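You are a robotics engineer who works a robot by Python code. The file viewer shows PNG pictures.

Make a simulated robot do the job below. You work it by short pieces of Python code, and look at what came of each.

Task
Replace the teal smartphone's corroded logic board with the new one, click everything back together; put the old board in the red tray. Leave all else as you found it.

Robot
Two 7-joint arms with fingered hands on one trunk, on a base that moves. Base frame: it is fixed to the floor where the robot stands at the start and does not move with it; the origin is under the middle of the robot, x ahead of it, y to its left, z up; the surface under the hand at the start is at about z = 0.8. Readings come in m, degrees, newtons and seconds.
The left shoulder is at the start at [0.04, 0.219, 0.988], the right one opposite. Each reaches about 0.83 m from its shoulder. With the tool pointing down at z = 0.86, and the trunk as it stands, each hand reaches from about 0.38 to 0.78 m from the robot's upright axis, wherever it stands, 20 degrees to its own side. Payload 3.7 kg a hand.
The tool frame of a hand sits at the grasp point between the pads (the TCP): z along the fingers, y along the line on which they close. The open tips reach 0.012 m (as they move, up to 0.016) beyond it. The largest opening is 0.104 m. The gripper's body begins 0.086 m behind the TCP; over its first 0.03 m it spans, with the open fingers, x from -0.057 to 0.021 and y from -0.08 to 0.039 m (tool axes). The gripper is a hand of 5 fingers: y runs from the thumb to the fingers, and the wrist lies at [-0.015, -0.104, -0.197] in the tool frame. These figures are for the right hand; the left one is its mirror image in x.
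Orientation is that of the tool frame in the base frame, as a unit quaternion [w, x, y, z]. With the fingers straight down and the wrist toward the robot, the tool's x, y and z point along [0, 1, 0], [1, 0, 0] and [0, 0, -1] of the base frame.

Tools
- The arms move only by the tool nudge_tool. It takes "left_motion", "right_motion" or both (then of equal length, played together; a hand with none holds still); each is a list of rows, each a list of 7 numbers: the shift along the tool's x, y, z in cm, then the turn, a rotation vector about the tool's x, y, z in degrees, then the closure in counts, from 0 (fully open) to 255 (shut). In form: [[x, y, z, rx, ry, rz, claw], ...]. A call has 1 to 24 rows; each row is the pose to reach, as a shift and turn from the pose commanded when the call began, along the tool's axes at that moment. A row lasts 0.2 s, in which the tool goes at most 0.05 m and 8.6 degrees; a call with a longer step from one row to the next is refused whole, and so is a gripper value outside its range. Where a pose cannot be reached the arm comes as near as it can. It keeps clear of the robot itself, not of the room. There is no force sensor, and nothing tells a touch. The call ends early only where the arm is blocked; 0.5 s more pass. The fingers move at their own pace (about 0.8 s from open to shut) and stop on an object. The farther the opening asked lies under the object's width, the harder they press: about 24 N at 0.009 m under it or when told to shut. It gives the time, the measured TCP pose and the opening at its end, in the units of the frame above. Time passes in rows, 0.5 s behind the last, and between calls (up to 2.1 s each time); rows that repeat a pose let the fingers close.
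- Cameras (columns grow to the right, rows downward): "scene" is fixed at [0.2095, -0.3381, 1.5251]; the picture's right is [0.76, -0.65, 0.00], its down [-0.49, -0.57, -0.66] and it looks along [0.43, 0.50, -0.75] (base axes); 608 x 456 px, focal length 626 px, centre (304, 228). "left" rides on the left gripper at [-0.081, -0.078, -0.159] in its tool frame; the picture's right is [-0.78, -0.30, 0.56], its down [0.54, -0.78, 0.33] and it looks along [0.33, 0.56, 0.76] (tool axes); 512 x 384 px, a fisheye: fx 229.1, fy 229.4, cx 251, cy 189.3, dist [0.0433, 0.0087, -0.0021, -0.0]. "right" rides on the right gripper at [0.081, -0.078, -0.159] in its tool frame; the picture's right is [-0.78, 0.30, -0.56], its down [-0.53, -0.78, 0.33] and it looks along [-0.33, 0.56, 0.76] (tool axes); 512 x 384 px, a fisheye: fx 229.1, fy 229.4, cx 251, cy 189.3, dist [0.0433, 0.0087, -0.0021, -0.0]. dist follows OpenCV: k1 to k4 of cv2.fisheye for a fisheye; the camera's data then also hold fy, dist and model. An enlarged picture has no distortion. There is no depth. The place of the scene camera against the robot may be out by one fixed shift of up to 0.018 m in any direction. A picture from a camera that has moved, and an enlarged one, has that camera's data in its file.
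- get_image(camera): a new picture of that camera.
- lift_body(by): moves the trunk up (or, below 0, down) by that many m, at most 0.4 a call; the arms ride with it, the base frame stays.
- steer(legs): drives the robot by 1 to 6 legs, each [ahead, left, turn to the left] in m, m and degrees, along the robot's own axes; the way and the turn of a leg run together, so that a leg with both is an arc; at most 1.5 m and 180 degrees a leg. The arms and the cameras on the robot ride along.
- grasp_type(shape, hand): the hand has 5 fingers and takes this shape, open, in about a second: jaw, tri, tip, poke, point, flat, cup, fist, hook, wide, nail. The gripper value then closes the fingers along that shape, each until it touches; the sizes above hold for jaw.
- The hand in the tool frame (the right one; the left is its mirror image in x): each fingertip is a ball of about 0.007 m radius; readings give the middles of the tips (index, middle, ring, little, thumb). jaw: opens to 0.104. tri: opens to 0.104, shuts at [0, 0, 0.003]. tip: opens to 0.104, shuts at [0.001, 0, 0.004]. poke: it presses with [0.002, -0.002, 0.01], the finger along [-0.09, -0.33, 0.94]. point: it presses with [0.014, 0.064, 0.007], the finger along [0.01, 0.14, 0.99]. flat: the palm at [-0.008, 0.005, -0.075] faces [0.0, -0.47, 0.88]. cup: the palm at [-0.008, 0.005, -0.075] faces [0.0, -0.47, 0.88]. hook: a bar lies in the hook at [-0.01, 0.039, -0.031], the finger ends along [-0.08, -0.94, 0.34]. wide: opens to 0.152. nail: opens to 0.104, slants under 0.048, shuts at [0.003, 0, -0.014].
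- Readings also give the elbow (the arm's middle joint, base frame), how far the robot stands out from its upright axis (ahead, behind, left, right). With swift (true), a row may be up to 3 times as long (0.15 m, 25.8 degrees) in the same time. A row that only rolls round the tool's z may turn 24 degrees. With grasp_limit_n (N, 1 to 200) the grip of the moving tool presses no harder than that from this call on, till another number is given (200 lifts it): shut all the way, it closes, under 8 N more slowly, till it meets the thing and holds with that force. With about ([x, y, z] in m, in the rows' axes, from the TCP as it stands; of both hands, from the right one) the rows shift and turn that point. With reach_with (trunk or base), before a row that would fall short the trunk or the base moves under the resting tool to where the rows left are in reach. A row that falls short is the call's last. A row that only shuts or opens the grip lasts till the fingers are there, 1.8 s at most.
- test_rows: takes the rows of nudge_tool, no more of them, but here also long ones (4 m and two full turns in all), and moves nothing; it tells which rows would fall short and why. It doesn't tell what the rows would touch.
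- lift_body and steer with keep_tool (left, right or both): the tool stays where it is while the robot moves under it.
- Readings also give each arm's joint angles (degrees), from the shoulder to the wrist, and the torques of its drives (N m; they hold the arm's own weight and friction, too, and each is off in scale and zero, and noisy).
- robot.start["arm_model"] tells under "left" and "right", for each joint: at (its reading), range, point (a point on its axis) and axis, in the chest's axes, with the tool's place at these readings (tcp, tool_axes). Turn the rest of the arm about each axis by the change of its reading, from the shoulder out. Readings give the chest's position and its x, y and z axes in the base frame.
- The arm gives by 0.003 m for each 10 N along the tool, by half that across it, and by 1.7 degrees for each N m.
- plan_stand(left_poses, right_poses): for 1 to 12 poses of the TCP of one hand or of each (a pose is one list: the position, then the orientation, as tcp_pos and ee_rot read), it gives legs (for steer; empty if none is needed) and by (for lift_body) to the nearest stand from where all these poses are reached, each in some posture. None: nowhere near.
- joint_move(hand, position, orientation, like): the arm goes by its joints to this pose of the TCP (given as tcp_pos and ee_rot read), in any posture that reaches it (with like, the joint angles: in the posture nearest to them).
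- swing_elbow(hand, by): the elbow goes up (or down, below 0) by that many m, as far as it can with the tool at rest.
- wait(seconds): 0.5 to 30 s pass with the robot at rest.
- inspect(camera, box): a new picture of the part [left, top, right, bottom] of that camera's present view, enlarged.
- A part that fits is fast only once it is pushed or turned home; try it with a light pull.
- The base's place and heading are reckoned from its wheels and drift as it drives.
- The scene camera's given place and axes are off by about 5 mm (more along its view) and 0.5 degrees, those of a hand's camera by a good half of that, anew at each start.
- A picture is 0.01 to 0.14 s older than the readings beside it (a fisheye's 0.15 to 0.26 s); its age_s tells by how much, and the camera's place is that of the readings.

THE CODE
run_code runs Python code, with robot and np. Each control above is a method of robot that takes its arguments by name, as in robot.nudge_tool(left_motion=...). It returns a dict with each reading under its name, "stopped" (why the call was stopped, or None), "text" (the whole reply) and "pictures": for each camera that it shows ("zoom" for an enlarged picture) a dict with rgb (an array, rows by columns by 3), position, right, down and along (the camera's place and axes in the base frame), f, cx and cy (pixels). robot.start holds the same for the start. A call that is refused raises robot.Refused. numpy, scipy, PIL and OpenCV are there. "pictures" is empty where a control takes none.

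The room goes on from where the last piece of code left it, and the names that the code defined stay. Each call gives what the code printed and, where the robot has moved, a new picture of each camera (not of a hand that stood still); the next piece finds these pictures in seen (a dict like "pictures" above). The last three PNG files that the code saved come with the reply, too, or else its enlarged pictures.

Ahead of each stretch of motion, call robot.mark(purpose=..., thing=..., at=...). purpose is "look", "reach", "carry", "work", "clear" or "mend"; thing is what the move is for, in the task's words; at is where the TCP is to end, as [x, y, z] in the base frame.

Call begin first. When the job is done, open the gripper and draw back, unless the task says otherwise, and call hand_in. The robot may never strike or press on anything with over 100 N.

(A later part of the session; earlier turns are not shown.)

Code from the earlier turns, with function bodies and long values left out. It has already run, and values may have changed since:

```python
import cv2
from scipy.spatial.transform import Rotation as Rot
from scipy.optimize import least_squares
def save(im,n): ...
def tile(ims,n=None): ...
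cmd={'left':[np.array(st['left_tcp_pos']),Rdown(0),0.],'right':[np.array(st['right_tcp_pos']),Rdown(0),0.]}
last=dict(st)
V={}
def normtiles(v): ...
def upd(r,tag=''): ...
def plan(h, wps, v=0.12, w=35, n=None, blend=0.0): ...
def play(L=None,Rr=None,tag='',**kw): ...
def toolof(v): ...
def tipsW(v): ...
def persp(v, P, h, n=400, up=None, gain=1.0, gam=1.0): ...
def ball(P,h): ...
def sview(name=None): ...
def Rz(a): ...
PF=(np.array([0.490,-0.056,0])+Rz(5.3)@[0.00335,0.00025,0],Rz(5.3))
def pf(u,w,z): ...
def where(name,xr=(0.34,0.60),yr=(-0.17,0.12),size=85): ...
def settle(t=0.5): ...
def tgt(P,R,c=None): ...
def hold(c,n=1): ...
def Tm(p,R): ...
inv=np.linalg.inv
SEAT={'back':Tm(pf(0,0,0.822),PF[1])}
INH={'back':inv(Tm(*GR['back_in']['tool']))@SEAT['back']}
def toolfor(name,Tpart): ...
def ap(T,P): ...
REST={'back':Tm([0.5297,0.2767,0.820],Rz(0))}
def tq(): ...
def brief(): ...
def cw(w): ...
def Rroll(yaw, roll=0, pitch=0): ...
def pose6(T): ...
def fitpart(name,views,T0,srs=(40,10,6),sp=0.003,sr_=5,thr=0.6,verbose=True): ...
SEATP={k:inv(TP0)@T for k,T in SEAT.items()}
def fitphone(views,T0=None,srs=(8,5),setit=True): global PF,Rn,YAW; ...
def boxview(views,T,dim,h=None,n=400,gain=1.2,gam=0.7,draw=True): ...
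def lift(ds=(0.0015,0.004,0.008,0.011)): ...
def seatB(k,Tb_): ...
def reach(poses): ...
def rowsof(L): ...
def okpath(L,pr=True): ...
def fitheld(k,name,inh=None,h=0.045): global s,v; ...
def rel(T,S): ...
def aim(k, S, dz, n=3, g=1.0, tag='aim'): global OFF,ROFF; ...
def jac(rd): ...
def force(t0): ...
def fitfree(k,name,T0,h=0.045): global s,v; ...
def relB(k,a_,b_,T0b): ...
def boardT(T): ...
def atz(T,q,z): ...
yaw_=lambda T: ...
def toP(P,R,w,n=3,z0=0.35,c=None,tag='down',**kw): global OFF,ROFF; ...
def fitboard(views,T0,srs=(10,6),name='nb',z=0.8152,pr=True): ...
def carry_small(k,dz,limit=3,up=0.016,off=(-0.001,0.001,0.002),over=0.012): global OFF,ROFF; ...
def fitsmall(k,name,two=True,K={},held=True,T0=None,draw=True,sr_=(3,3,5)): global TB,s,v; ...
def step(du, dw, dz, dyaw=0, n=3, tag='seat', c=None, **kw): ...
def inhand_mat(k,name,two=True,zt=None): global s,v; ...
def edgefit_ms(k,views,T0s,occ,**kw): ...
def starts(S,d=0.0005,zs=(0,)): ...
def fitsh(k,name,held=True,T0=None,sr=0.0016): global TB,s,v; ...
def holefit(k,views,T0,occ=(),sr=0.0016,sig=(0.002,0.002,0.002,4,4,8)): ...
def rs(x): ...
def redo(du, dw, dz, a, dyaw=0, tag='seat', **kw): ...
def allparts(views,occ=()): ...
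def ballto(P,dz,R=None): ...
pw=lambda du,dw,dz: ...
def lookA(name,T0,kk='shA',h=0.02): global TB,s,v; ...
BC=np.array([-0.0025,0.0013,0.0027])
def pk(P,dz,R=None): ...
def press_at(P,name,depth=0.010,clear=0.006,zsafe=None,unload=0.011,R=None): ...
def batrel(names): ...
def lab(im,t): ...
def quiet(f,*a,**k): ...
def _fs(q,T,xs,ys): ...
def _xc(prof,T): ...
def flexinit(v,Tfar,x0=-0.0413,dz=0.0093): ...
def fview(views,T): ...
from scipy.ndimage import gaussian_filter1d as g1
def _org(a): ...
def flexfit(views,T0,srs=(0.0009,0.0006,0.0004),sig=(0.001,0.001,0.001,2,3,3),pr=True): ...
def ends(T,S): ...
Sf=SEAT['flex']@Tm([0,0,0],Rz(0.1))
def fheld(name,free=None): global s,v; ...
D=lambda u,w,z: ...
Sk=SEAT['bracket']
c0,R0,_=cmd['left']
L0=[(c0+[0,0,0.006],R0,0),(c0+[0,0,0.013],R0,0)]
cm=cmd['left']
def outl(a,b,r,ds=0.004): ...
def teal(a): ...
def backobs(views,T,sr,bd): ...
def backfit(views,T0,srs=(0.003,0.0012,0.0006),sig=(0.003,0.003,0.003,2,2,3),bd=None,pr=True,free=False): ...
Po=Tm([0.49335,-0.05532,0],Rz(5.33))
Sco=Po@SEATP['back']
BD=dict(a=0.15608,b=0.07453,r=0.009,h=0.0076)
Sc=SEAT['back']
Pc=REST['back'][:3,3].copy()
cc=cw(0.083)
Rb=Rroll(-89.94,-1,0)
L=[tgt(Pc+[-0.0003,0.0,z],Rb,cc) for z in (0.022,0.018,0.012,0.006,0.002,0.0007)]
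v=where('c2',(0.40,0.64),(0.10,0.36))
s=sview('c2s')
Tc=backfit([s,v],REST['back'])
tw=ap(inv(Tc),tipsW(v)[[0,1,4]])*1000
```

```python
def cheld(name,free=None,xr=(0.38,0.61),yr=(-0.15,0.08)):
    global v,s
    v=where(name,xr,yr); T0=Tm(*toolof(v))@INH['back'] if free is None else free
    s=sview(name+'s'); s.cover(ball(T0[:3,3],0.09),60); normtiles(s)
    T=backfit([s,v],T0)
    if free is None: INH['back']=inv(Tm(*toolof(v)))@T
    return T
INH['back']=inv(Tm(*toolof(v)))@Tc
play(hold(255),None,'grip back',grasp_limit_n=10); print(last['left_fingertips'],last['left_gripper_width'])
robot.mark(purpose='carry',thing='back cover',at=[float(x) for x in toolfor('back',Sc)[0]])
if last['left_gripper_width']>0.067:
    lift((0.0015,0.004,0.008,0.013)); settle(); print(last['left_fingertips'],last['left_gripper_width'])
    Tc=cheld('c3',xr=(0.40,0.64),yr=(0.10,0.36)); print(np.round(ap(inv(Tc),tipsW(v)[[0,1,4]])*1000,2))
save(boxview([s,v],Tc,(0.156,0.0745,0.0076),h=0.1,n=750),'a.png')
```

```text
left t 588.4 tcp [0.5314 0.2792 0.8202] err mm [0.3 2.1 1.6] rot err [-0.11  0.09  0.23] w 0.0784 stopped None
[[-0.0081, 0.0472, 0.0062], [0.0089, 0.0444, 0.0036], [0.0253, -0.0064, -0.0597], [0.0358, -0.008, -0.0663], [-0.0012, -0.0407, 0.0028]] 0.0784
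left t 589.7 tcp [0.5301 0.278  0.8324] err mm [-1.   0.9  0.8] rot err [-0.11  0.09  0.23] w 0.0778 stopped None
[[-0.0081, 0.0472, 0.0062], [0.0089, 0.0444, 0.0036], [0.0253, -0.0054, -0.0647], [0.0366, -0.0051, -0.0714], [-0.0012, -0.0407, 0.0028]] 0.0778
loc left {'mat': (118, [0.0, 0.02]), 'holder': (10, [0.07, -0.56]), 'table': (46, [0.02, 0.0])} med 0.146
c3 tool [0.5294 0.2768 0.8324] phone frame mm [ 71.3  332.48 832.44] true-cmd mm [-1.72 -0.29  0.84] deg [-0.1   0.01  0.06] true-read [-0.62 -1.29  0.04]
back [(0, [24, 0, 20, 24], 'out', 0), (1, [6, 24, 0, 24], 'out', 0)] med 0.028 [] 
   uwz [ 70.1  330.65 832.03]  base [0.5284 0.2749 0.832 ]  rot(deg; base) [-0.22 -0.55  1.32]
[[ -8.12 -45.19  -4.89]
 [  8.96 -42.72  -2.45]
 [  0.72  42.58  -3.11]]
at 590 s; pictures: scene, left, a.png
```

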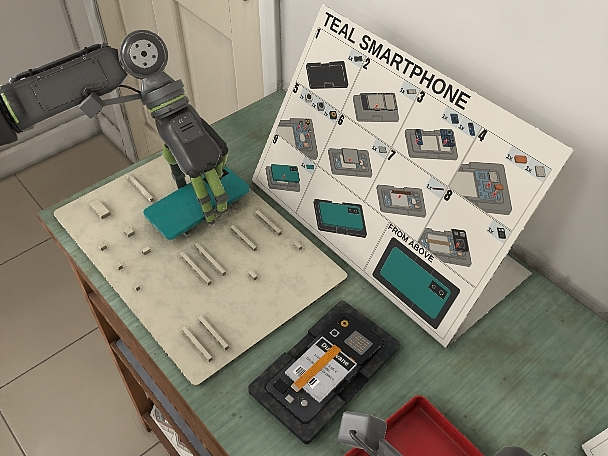

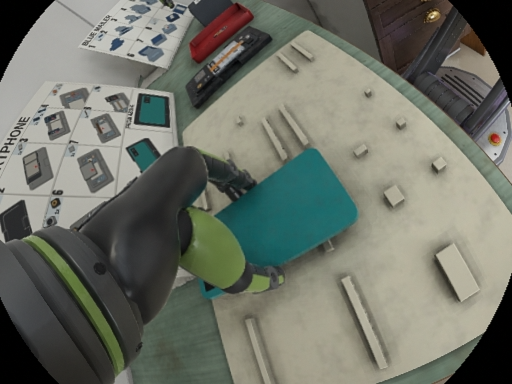

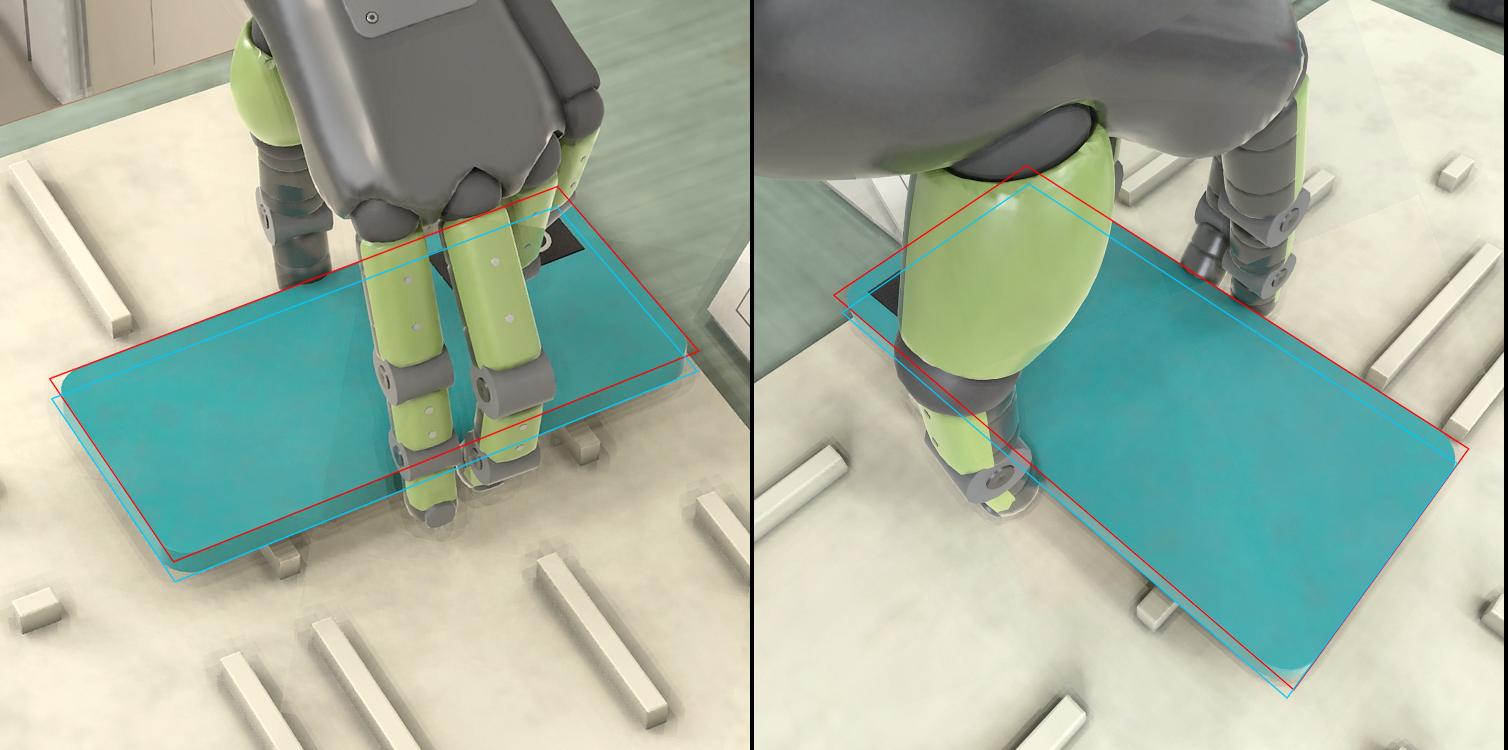

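```python
S2=Sc.copy(); S2[2,3]+=0.0105; p,R=toolfor('back',S2)
OFF=np.array([-0.0010,0.0022,0.0014]); ROFF=np.array([0.1,0.0,-0.1]); c0=cmd['left'][0]
L=plan('left',[(c0+[-0.002,-0.012,0.010],None,None),tgt(p+[0.001,0.008,0.011],R),tgt(p,R)],v=0.14,blend=0.25)
def corners(T,S):
    D=inv(S)@T
    print('  rim corners',[np.round((ap(D,np.array([x,y,-0.0076]))-[x,y,-0.0076])*1000,2).tolist() for x,y in((0.074,0.034),(0.074,-0.034),(-0.074,0.034),(-0.074,-0.034))])
if okpath(L):
    play(L,None,'carry back'); settle(); brief()
    Tc=cheld('c4'); rel(Tc,Sc); corners(Tc,Sc); print(np.round(ap(inv(Tc),tipsW(v)[[0,1,4]])*1000,2))
save(boxview([s,v],Tc,(0.156,0.0745,0.0076),h=0.1,n=750),'a.png')
```

```text
16 every row is in reach left fingertips at the last pose, as now bent (base frame): [[0.491, -0.108, 0.827], [0.508, -0.104, 0.829],
left t 594.4 tcp [ 0.4955 -0.0603  0.8329] err mm [-0.   1.3  1.9] rot err [ 0.22  0.15 -0.22] w 0.0759 stopped None
  z 0.8328 cmd 0.831 idx [-0.0081  0.0472  0.0062] th [-0.0012 -0.0407  0.0028] tq [16.43 -0.31  9.    0.76  0.45  0.75 -0.05]
loc left {'mat': (40, [-0.06, 0.03]), 'holder': (27, [0.11, -0.09]), 'table': (62, [0.0, 0.02])} med 0.149
c4 tool [ 0.4959 -0.0597  0.8332] phone frame mm [  2.42   1.34 833.15] true-cmd mm [0.32 1.83 2.14] deg [ 0.28  0.02 -0.35] true-read [0.35 0.56 0.35]
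back [(0, [10, 24, 20, 18], 'out', 0), (1, [6, 21, 15, 25], 'out', 0)] med 0.032 [] 
   uwz [  1.37  -0.9  832.75]  base [ 0.495  -0.0621  0.8327]  rot(deg; base) [ 0.7  -0.38  6.25]
  to seat: mm [ 1.27 -0.83 11.25] deg [ 0.67 -0.41  0.07]
  rim corners [[1.28, -0.66, 12.18], [1.36, -0.66, 11.38], [1.29, -0.83, 11.11], [1.37, -0.82, 10.31]]
[[ -8.4  -44.86  -4.46]
 [  8.71 -42.46  -2.16]
 [  0.93  42.88  -3.5 ]]
at 595 s; pictures: scene, left, a.png
```

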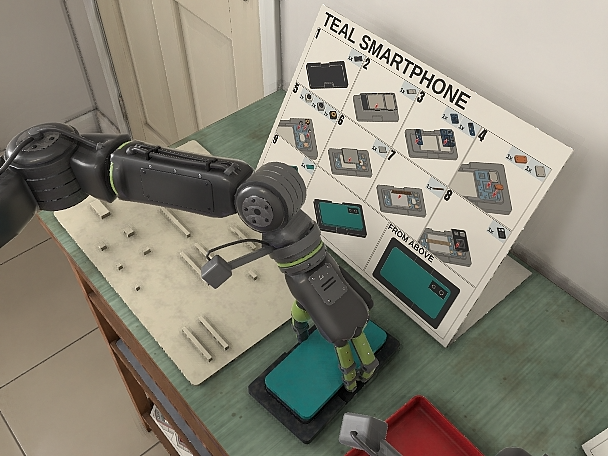

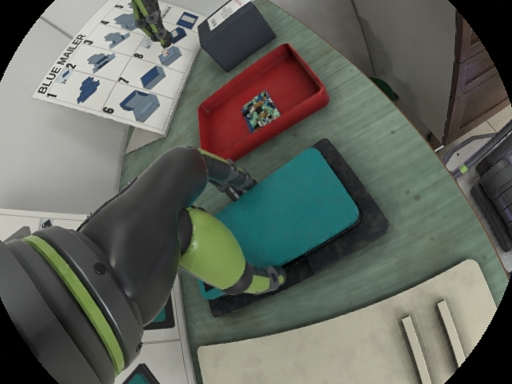

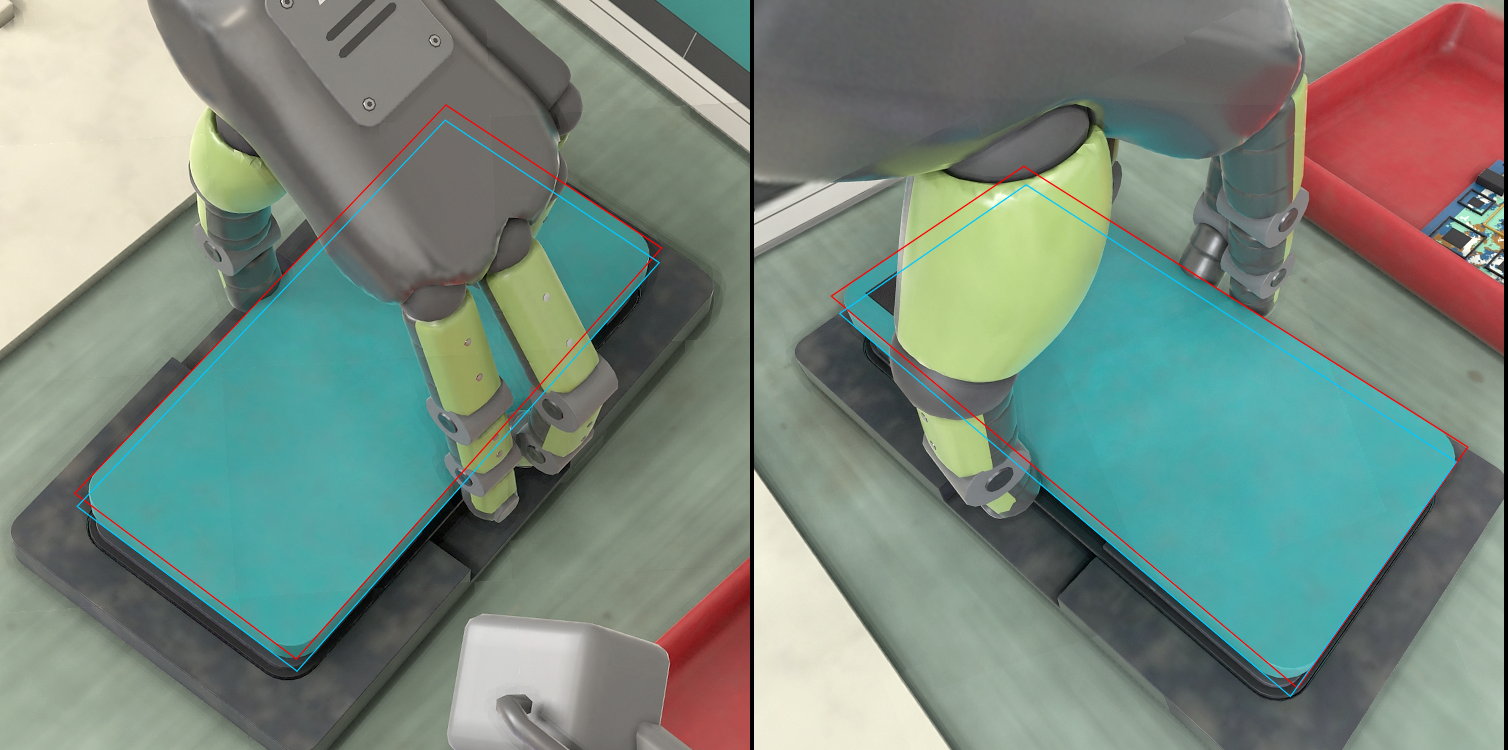

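```python
t0=tq(); OFF=v.off.copy(); ROFF=v.roff.copy(); S2=Sc.copy(); S2[2,3]+=0.0036; p,R=toolfor('back',S2); q=tgt(p,R); c0,R0,cc=cmd['left']; d=q[0]-c0; print(np.round(d*1000,2))
play([(c0+d*[1,1,f],q[1],cc) for f in(0.12,0.35,0.65,0.9,1.0)],None,'seat back'); settle(); brief(); force(t0)
Tc=cheld('c5'); rel(Tc,Sc); corners(Tc,Sc)
save(boxview([s,v],Tc,(0.156,0.0745,0.0076),h=0.1,n=750),'a.png')
```

```text
[-1.35  0.69 -7.68]
left t 596.1 tcp [ 0.4948 -0.0584  0.8245] err mm [0.6 2.5 1.2] rot err [ 0.35  0.13 -0.16] w 0.0768 stopped None
  z 0.8246 cmd 0.8233 idx [-0.0081  0.0472  0.0062] th [ 0.0012 -0.0414  0.0029] tq [16.59  0.26  8.76  1.    0.47  0.81 -0.01]
  F on hand [ 0.6 -1.3 -0.4] Fz only 0.0
loc left {'mat': (30, [-0.02, 0.03]), 'holder': (28, [0.07, -0.15]), 'table': (67, [-0.02, 0.03])} med 0.164
c5 tool [ 0.4941 -0.0592  0.8253] phone frame mm [  0.71   2.04 825.25] true-cmd mm [-0.11  1.65  1.92] deg [ 0.28  0.07 -0.31] true-read [-0.63 -0.73  0.65]
back [(0, [0, 24, 19, 20], 'out', 13), (1, [6, 24, 19, 25], 'out', 0)] med 0.053 [] 
   uwz [ -0.01  -0.08 825.07]  base [ 0.4936 -0.0614  0.8251]  rot(deg; base) [0.15 0.18 5.7 ]
  to seat: mm [-0.11 -0.01  3.57] deg [ 0.16  0.18 -0.49]
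  rim corners [[0.15, -0.62, 3.44], [-0.43, -0.61, 3.25], [0.16, 0.64, 3.89], [-0.42, 0.64, 3.71]]
at 597 s; pictures: scene, left, a.png
```

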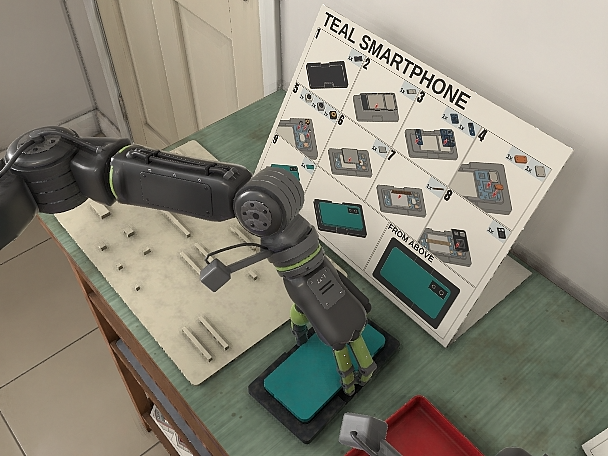

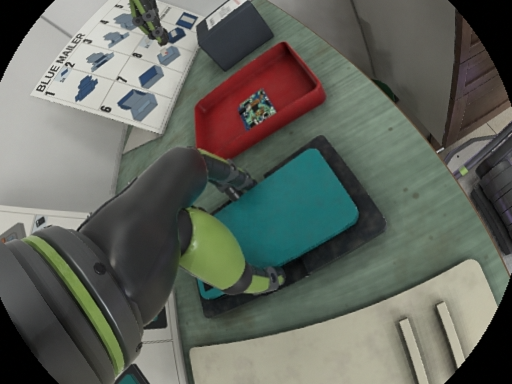

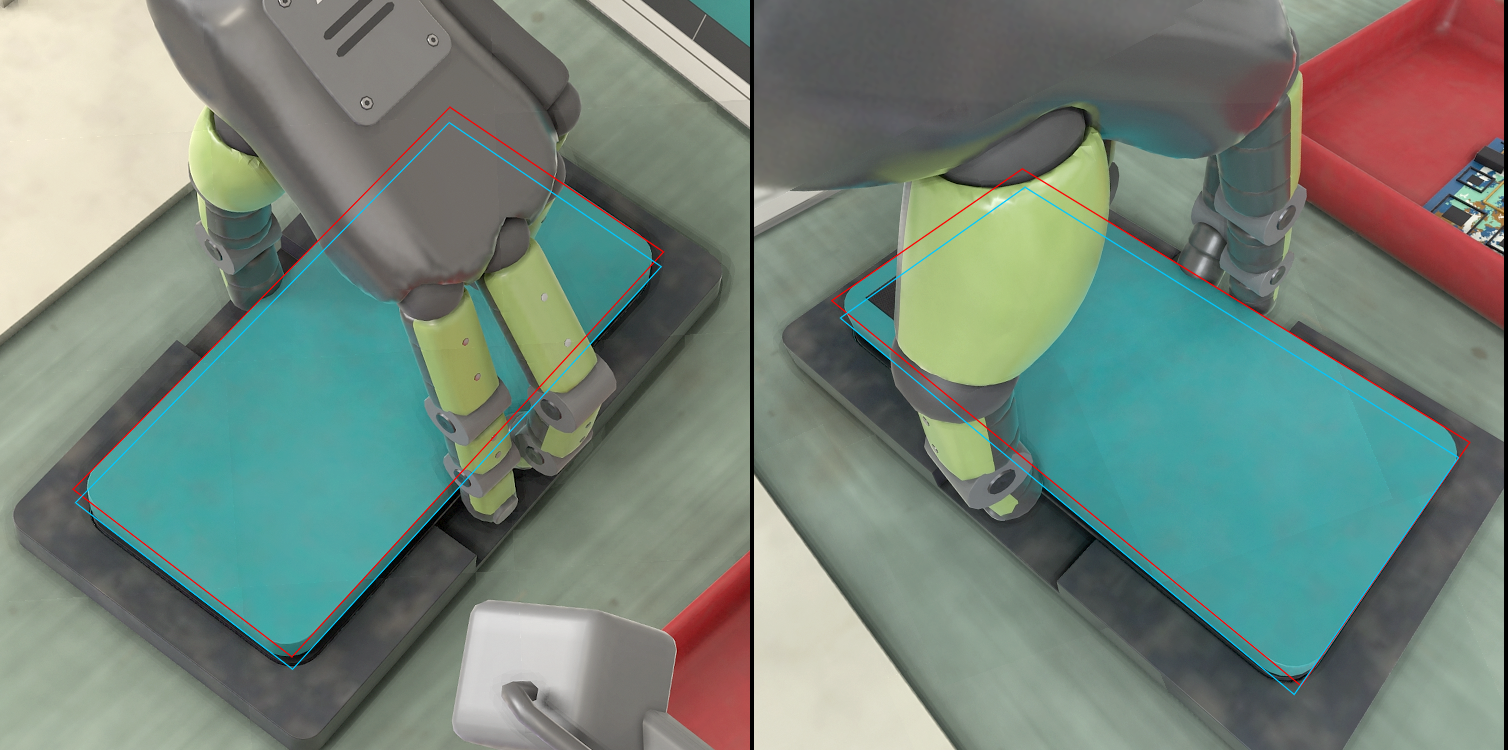

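```python
Tc=cheld('c5b'); rel(Tc,Sc); corners(Tc,Sc)
D_=inv(Sc)@Tc; dy=-np.degrees(np.arctan2(D_[1,0],D_[0,0]))
c0,R0,cc=cmd['left']; R1=Rz(dy)@R0; d=PF[1]@np.array([-D_[0,3],-D_[1,3]-0.0003,-0.0027]); print(dy,d)
play([(c0+d*[1,1,f],R1,cc) for f in(0.0,0.3,0.7,1.0)],None,'seat back'); settle(); brief(); force(t0)
Tc=cheld('c6'); rel(Tc,Sc); corners(Tc,Sc)
save(boxview([s,v],Tc,(0.156,0.0745,0.0076),h=0.1,n=750),'a.png')
```

```text
loc left {'mat': (31, [-0.02, 0.05]), 'holder': (28, [0.09, -0.16]), 'table': (66, [-0.01, 0.03])} med 0.164
c5b tool [ 0.4941 -0.0592  0.8253] phone frame mm [  0.71   2.03 825.27] true-cmd mm [-0.1   1.64  1.94] deg [ 0.28  0.07 -0.31] true-read [-0.62 -0.74  0.67]
back [(0, [0, 24, 18, 18], 'out', 12), (1, [6, 24, 18, 25], 'out', 0)] med 0.057 [] 
   uwz [ -0.01  -0.09 825.09]  base [ 0.4936 -0.0614  0.8251]  rot(deg; base) [0.15 0.18 5.69]
  to seat: mm [-0.11 -0.02  3.59] deg [ 0.16  0.17 -0.49]
  rim corners [[0.15, -0.63, 3.46], [-0.43, -0.63, 3.27], [0.16, 0.64, 3.91], [-0.43, 0.64, 3.72]]
0.49189472198358475 [ 0.0001 -0.0003 -0.0027]
left t 597.8 tcp [ 0.494  -0.0598  0.8227] err mm [-0.3  1.3  2.1] rot err [ 0.35  0.14 -0.19] w 0.0765 stopped None
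  z 0.8227 cmd 0.8206 idx [-0.0085  0.0462  0.0056] th [ 0.0002 -0.041   0.0034] tq [15.99  0.23  8.41  0.9   0.45  0.82  0.03]
  F on hand [ 0.3 -1.   0.8] Fz only 1.1
loc left {'mat': (30, [-0.05, 0.03]), 'holder': (29, [0.06, -0.13]), 'table': (65, [-0.0, 0.01])} med 0.149
c6 tool [ 0.4939 -0.0596  0.823 ] phone frame mm [  0.51   1.72 823.  ] true-cmd mm [-0.42  1.58  2.37] deg [ 0.36  0.11 -0.3 ] true-read [-0.09  0.23  0.3 ]
back [(0, [10, 22, 20, 20], 'out', 0), (1, [6, 24, 19, 25], 'out', 0)] med 0.036 [] 
   uwz [ -0.3   -0.35 822.7 ]  base [ 0.4933 -0.0617  0.8227]  rot(deg; base) [ 0.05 -0.41  6.25]
  to seat: mm [-0.4  -0.28  1.2 ] deg [ 0.03 -0.41  0.06]
  rim corners [[-0.39, -0.19, 1.75], [-0.31, -0.19, 1.71], [-0.38, -0.36, 0.69], [-0.3, -0.36, 0.65]]
at 598 s; pictures: scene, a.png
```

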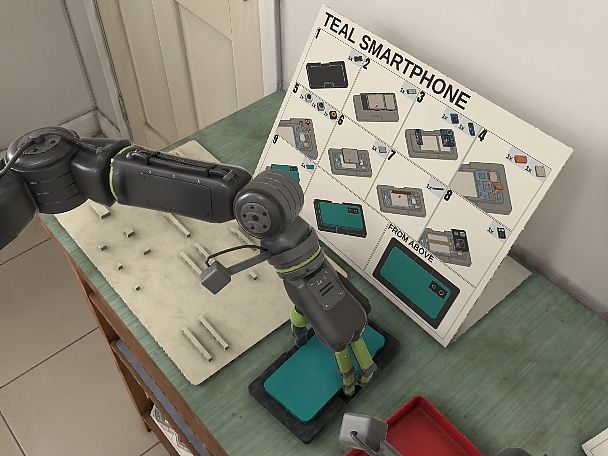

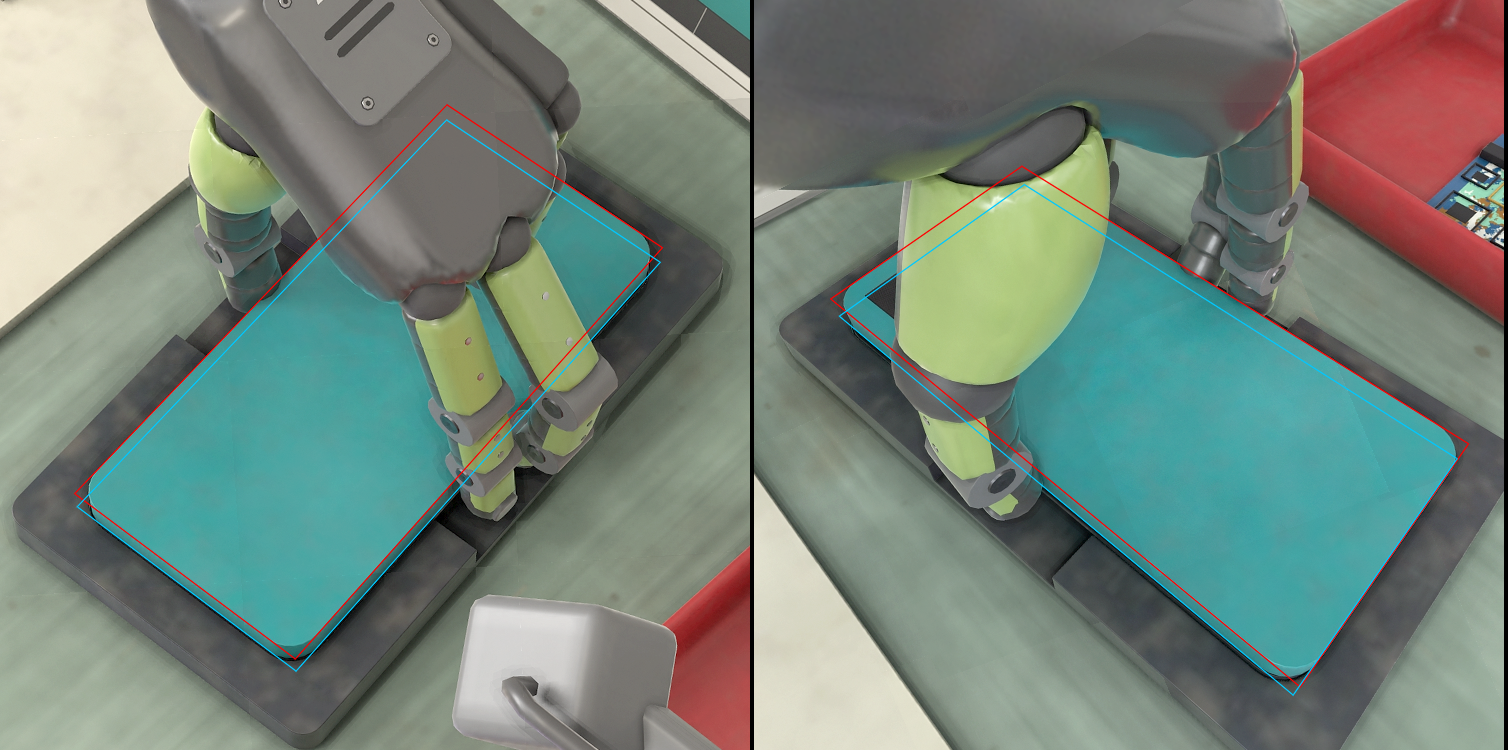

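```python
c0,R0,cc=cmd['left']; d=PF[1]@np.array([0.0006,0.0003,-0.0008])
play([(c0+d*[1,1,f],R0,cc) for f in(0.3,1.0)],None,'seat back'); settle(); brief(); force(t0)
Tc=cheld('c7'); rel(Tc,Sc); corners(Tc,Sc)
save(boxview([s,v],Tc,(0.156,0.0745,0.0076),h=0.1,n=750),'a.png')
```

```text
left t 598.9 tcp [ 0.4945 -0.0596  0.8222] err mm [-0.4  1.2  2.4] rot err [ 0.35  0.14 -0.19] w 0.0765 stopped None
  z 0.8213 cmd 0.8198 idx [-0.0085  0.0473  0.0059] th [ 0.0002 -0.041   0.0034] tq [15.47  0.45  8.05  0.82  0.19  0.65 -0.12]
  F on hand [ 0.1 -1.3  1.9] Fz only 2.2
loc left {'mat': (30, [-0.02, 0.02]), 'holder': (28, [0.05, -0.11]), 'table': (66, [0.01, 0.01])} med 0.129
c7 tool [ 0.4945 -0.0592  0.8225] phone frame mm [  1.09   2.   822.54] true-cmd mm [-0.44  1.56  2.71] deg [ 0.33  0.11 -0.32] true-read [-0.65 -0.03  1.24]
back [(0, [10, 19, 20, 19], 'out', 0), (1, [6, 24, 16, 24], 'out', 0)] med 0.03 [] 
   uwz [  0.05  -0.11 822.47]  base [ 0.4936 -0.0614  0.8225]  rot(deg; base) [-0.02  0.07  6.45]
  to seat: mm [-0.05 -0.04  0.97] deg [-0.02  0.07  0.27]
  rim corners [[-0.22, 0.3, 0.87], [0.1, 0.3, 0.89], [-0.22, -0.38, 1.05], [0.1, -0.38, 1.07]]
at 599 s; pictures: scene, a.png
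```

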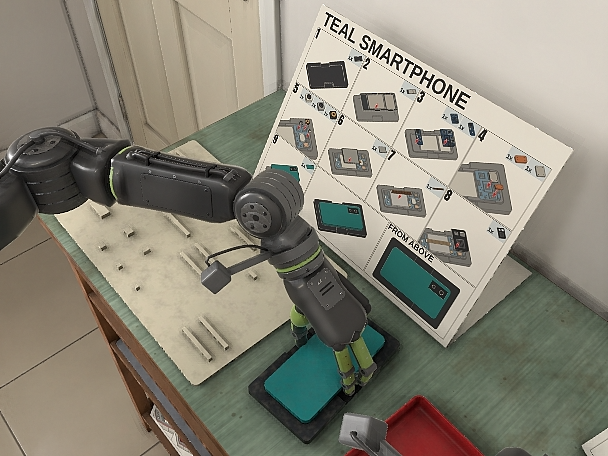

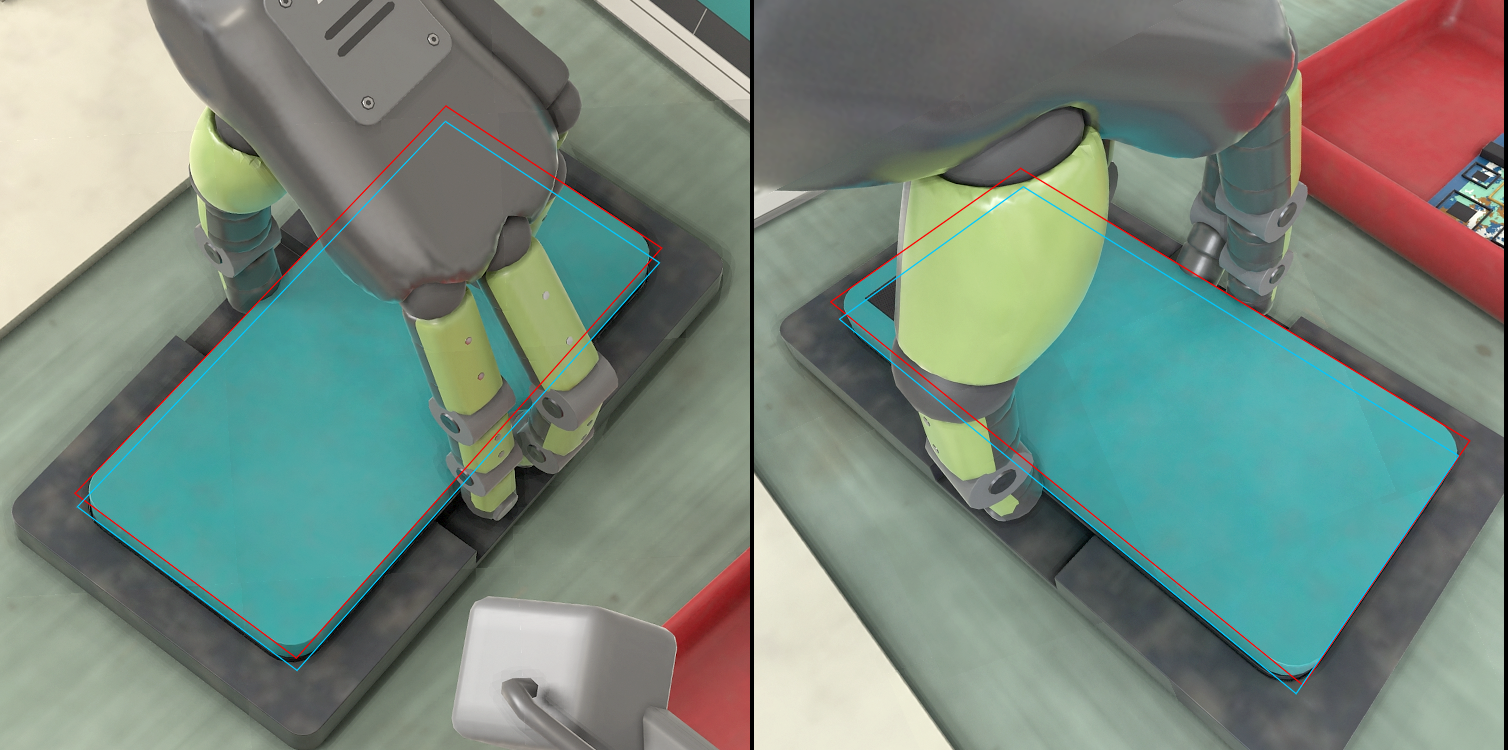

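```python
c0,R0,_=cmd['left']; cc=cw(0.086)
robot.mark(purpose='clear',thing='back cover',at=[float(x) for x in c0+[0,0,0.024]])
play([(c0,R0,cc),(c0+[0,0,0.003],R0,cc),(c0+[0,0,0.011],R0,cc),(c0+[0,0,0.020],R0,cc),(c0+[0,0,0.024],R0,cc)],None,'release back')
P=Sc[:3,3]+[0,0,0.0011]
robot.mark(purpose='work',thing='back cover: press it home',at=[float(x) for x in pk(P,0)[0]])
r=robot.grasp_type(shape='poke',hand='left'); upd(r,'poke'); cmd['left'][2]=0
Tc=cheld('c8',free=Tc); D_=rel(Tc,Sc); corners(Tc,Sc)
if abs(D_[:2,3]).max()<0.0007 and D_[2,3]<0.0014:
    OFF=np.array([-0.0010,0.0010,0.0018]); ROFF=np.array([0.2,0.0,-0.1])
    L=plan('left',[pk(P,0.010),pk(P,0.002)],v=0.08,w=30,blend=0.1)
    L+=[pk(P,-z) for z in(0.001,0.005,0.010,0.015,0.015)]
    if okpath(L):
        t0=tq(); play(L,None,'press back'); force(t0)
        Tc=cheld('c9',free=Sc); rel(Tc,Sc); corners(Tc,Sc)
        p,R=toolof(v); print('ball rel',np.round(ap(inv(Tc),p+R@BC)*1000,2))
save(boxview([s,v],Tc,(0.156,0.0745,0.0076),h=0.1,n=750),'a.png')
```

```text
left t 601.5 tcp [ 0.4941 -0.0593  0.8443] err mm [-0.8  1.5  0.5] rot err [ 0.35  0.14 -0.19] w 0.0873 stopped None
loc left {'mat': (49, [-0.06, 0.0]), 'holder': (30, [0.03, -0.09]), 'table': (63, [0.02, 0.02])} med 0.13
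c8 tool [ 0.4938 -0.0588  0.8457] phone frame mm [  0.47   2.52 845.68] true-cmd mm [-1.1   2.01  1.85] deg [ 0.35  0.11 -0.28] true-read [-1.41 -0.08  0.88]
back [(0, [8, 24, 19, 35], 'out', 0), (1, [16, 19, 14, 10], 'out', 0)] med 0.029 [] 
   uwz [  0.28   0.21 822.62]  base [ 0.4938 -0.0611  0.8226]  rot(deg; base) [-0.04 -0.05  6.23]
  to seat: mm [0.18 0.28 1.12] deg [-0.04 -0.04  0.05]
  rim corners [[0.16, 0.34, 1.15], [0.22, 0.34, 1.2], [0.16, 0.22, 1.04], [0.22, 0.22, 1.08]]
10 every row is in reach left fingertips at the last pose, as now bent (base frame): [[0.495, -0.064, 0.813], [0.504, -0.041, 0.858],
left t 605.2 tcp [ 0.4957 -0.0602  0.8294] err mm [-1.2 -0.3 14.3] rot err [-0.89 -0.17  0.17] w 0.0 stopped None
  F on hand [ 0.7  0.1 20.5] Fz only 20.7
loc left {'mat': (18, [-0.17, -0.0]), 'holder': (28, [0.07, -0.18]), 'table': (60, [-0.01, 0.05])} med 0.157
c9 tool [ 0.4955 -0.0597  0.8299] phone frame mm [  2.11   1.46 829.92] true-cmd mm [-1.38  0.28 14.85] deg [-0.58 -0.1   0.05] true-read [-0.17  0.54  0.52]
back [(0, [17, 22, 17, 35], 'out', 0), (1, [3, 18, 14, 20], 'out', 0)] med 0.027 [] 
   uwz [  0.14  -0.08 821.41]  base [ 0.4937 -0.0614  0.8214]  rot(deg; base) [0.08 0.   6.26]
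  to seat: mm [ 0.04 -0.01 -0.09] deg [ 0.08 -0.    0.08]
  rim corners [[-0.0, 0.09, -0.04], [0.09, 0.09, -0.13], [-0.0, -0.1, -0.04], [0.09, -0.1, -0.14]]
ball rel [-0.49 -0.69  6.47]
at 605 s; pictures: scene, left, a.png
```

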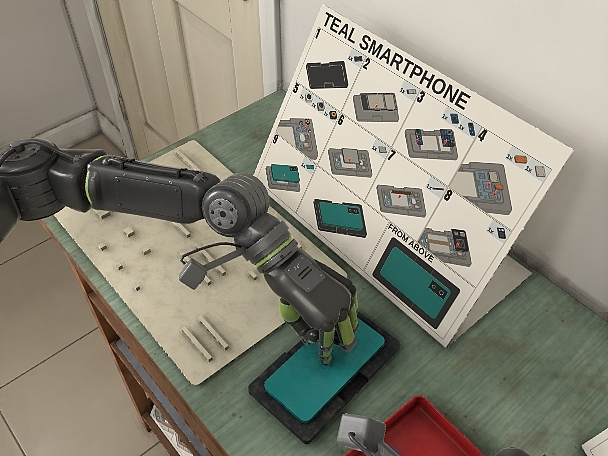

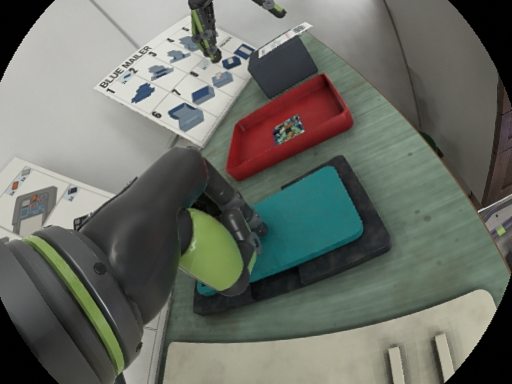

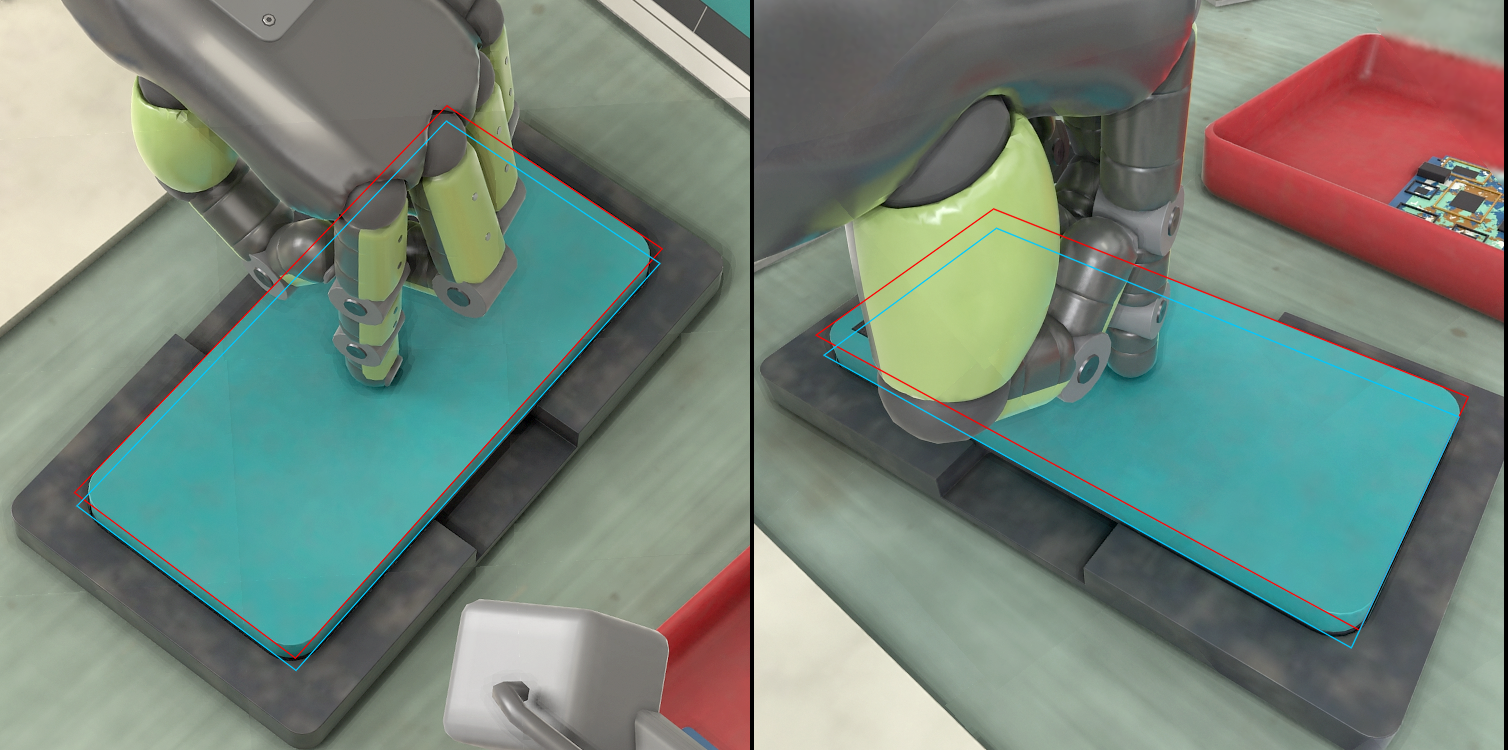

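```python
Pe=np.array([0.49,0.03,0.92])
robot.mark(purpose='clear',thing='teal smartphone',at=[float(x) for x in Pe])
c0,R0,_=cmd['left']; L0=[(c0+[0,0,0.007],R0,0),(c0+[0,0,0.016],R0,0)]
cm=cmd['left']; cmd['left']=list(L0[-1])
L=L0+plan('left',[(c0+[0,0.005,0.05],None,None),(Pe,Rroll(-85,-5,0),0)],v=0.16,blend=0.2); cmd['left']=cm
if okpath(L):
    play(L,None,'draw back')
    r=robot.grasp_type(shape='jaw',hand='left'); upd(r,'jaw'); cmd['left'][2]=0
    Tc=cheld('c10',free=Sc); rel(Tc,Sc); corners(Tc,Sc)
    T1=backfit([s],Sc,sig=(0.0001,0.0001,0.003,0.1,1,0.3)); rel(T1,Sc)
    fitphone([s],setit=False)
    save(tile([persp(q,Sc[:3,3],0.1,750,gain=1.2,gam=0.8)['rgb'] for q in (s,v)]),'a.png')
    print(last['left_gripper_width'],last['right_gripper_width'],last['left_tcp_pos'],last['right_tcp_pos'])
```

```text
8 every row is in reach left fingertips at the last pose, as now bent (base frame): [[0.487, 0.031, 0.918], [0.498, 0.04, 0.967], [0
left t 607.4 tcp [0.4903 0.032  0.921 ] err mm [0.3 2.  1. ] rot err [-0.05  0.1  -0.07] w 0.0 stopped None
loc left {'mat': (46, [0.0, 0.07]), 'holder': (32, [0.03, -0.16]), 'table': (73, [0.0, 0.02])} med 0.144
c10 tool [0.4915 0.0311 0.9217] phone frame mm [  7.67  92.13 921.67] true-cmd mm [1.49 1.09 1.67] deg [ 0.04  0.04 -0.15] true-read [ 1.29 -0.51  0.87]
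back [(0, [24, 23, 35, 35], 'out', 0), (1, [3, 23, 22, 21], 'out', 0)] med 0.029 [] 
   uwz [  0.15  -0.08 821.46]  base [ 0.4937 -0.0614  0.8215]  rot(deg; base) [-0.01  0.01  6.25]
  to seat: mm [ 0.05 -0.01 -0.04] deg [-0.01  0.01  0.07]
  rim corners [[0.01, 0.08, -0.06], [0.09, 0.08, -0.05], [0.01, -0.1, -0.04], [0.09, -0.1, -0.03]]
back [(0, [24, 22, 35, 35], 'out', 0)] med 0.011 [] 
   uwz [  0.15  -0.1  821.49]  base [ 0.4937 -0.0614  0.8215]  rot(deg; base) [-0.02 -0.01  6.23]
  to seat: mm [ 0.05 -0.03 -0.01] deg [-0.02 -0.01  0.05]
phone moved mm [ 0.01 -0.02] deg -0.01 per view [(14, [-0.02, 0.02])] med 0.26
0.0962 0.1034 [0.4902, 0.0316, 0.9208] [0.4489, -0.3183, 0.9313]
at 608 s; pictures: scene, left, a.png
```

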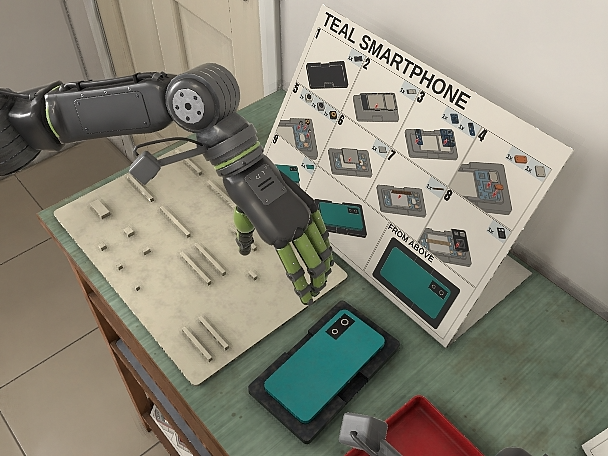

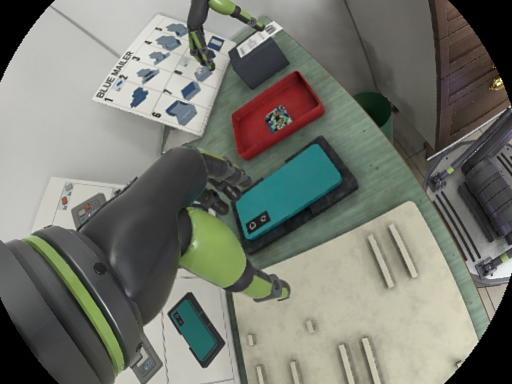

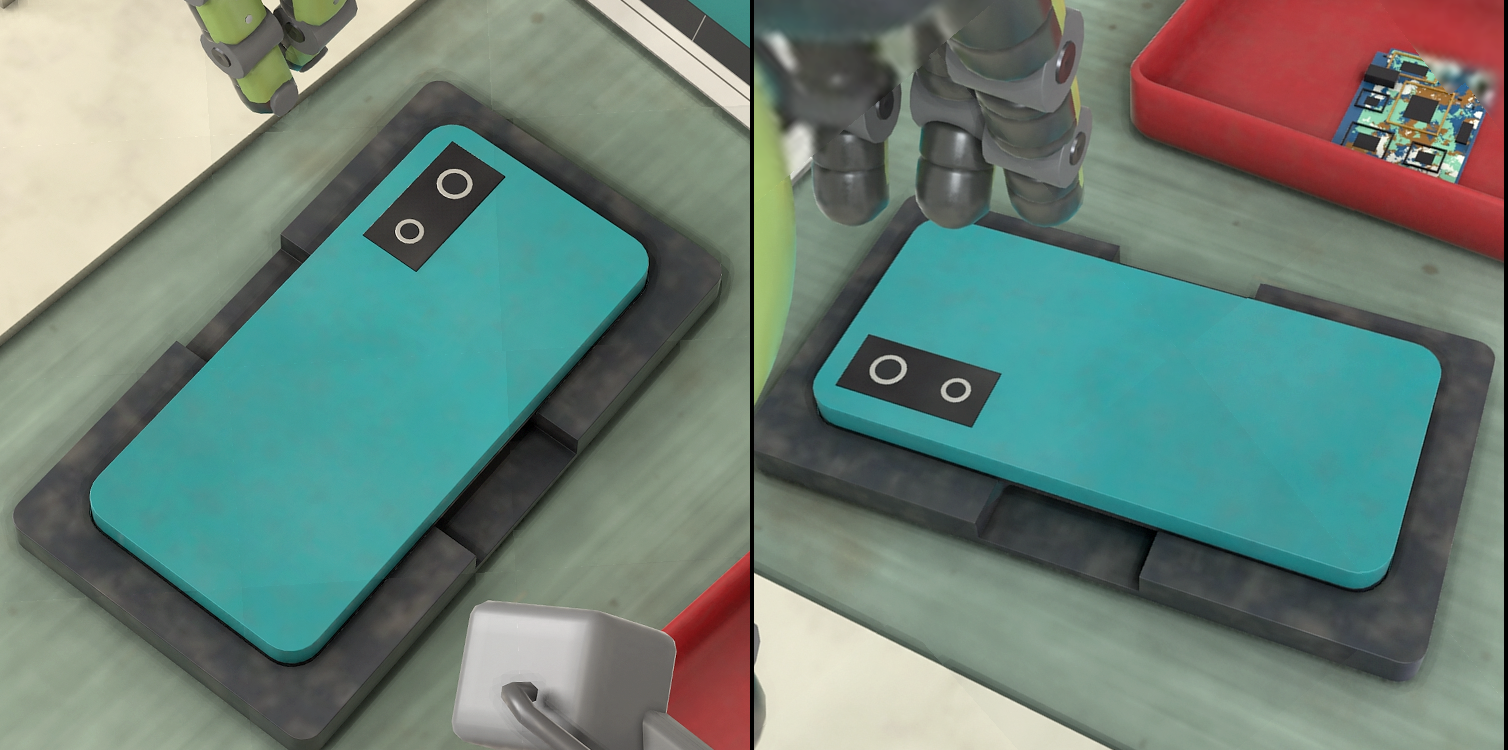

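```python
a=robot.start['pictures']['scene']['rgb']; b=robot.get_image(camera='scene')['pictures']['scene']['rgb']
save(tile([cv2.resize(x,None,fx=1.25,fy=1.25,interpolation=cv2.INTER_CUBIC) for x in (a,b)]),'a.png')
z=robot.inspect(camera='left',box=[220,55,340,175])['pictures']['zoom']['rgb']; zr=robot.get_image(camera='right')['pictures']['right']['rgb']
save(z,'b.png'); save(zr,'c.png')
```

```text
at 608 s; pictures: a.png, b.png, c.png
```

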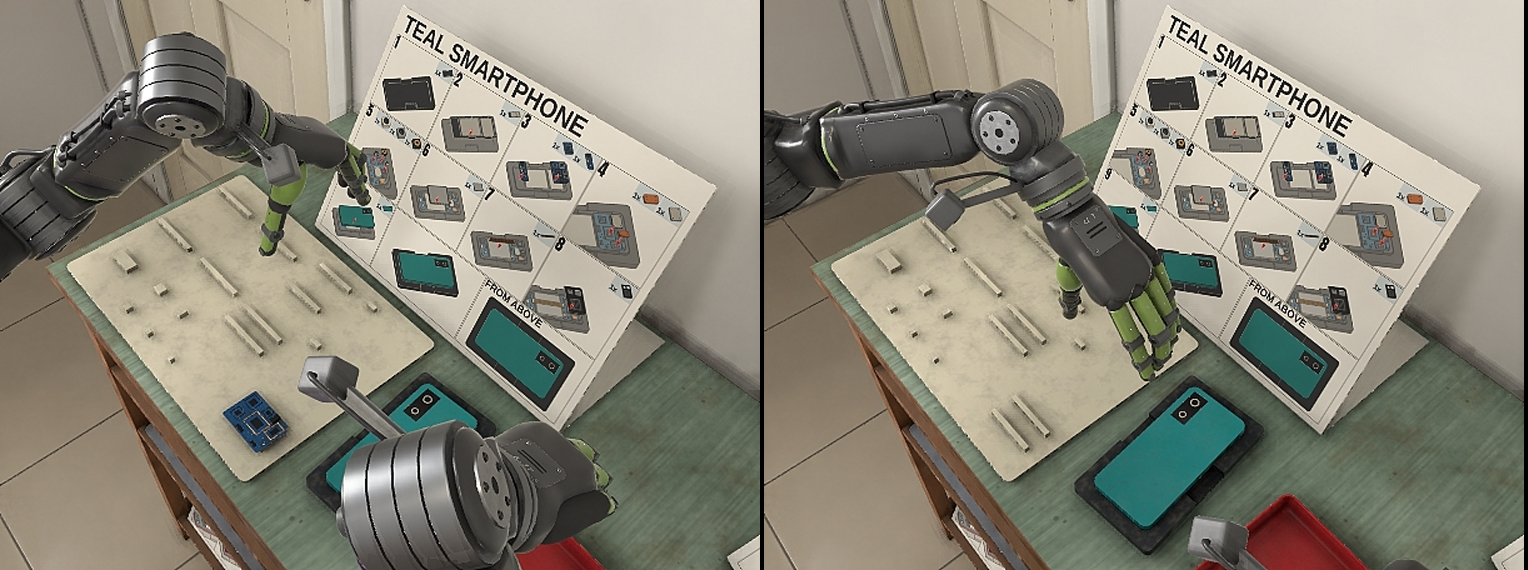

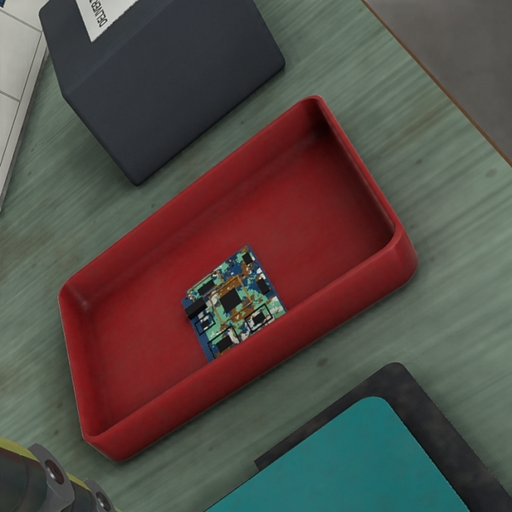

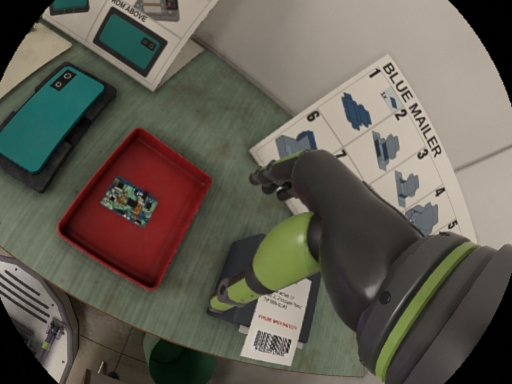

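Request:
hand_in()

```text
Handed in.
```

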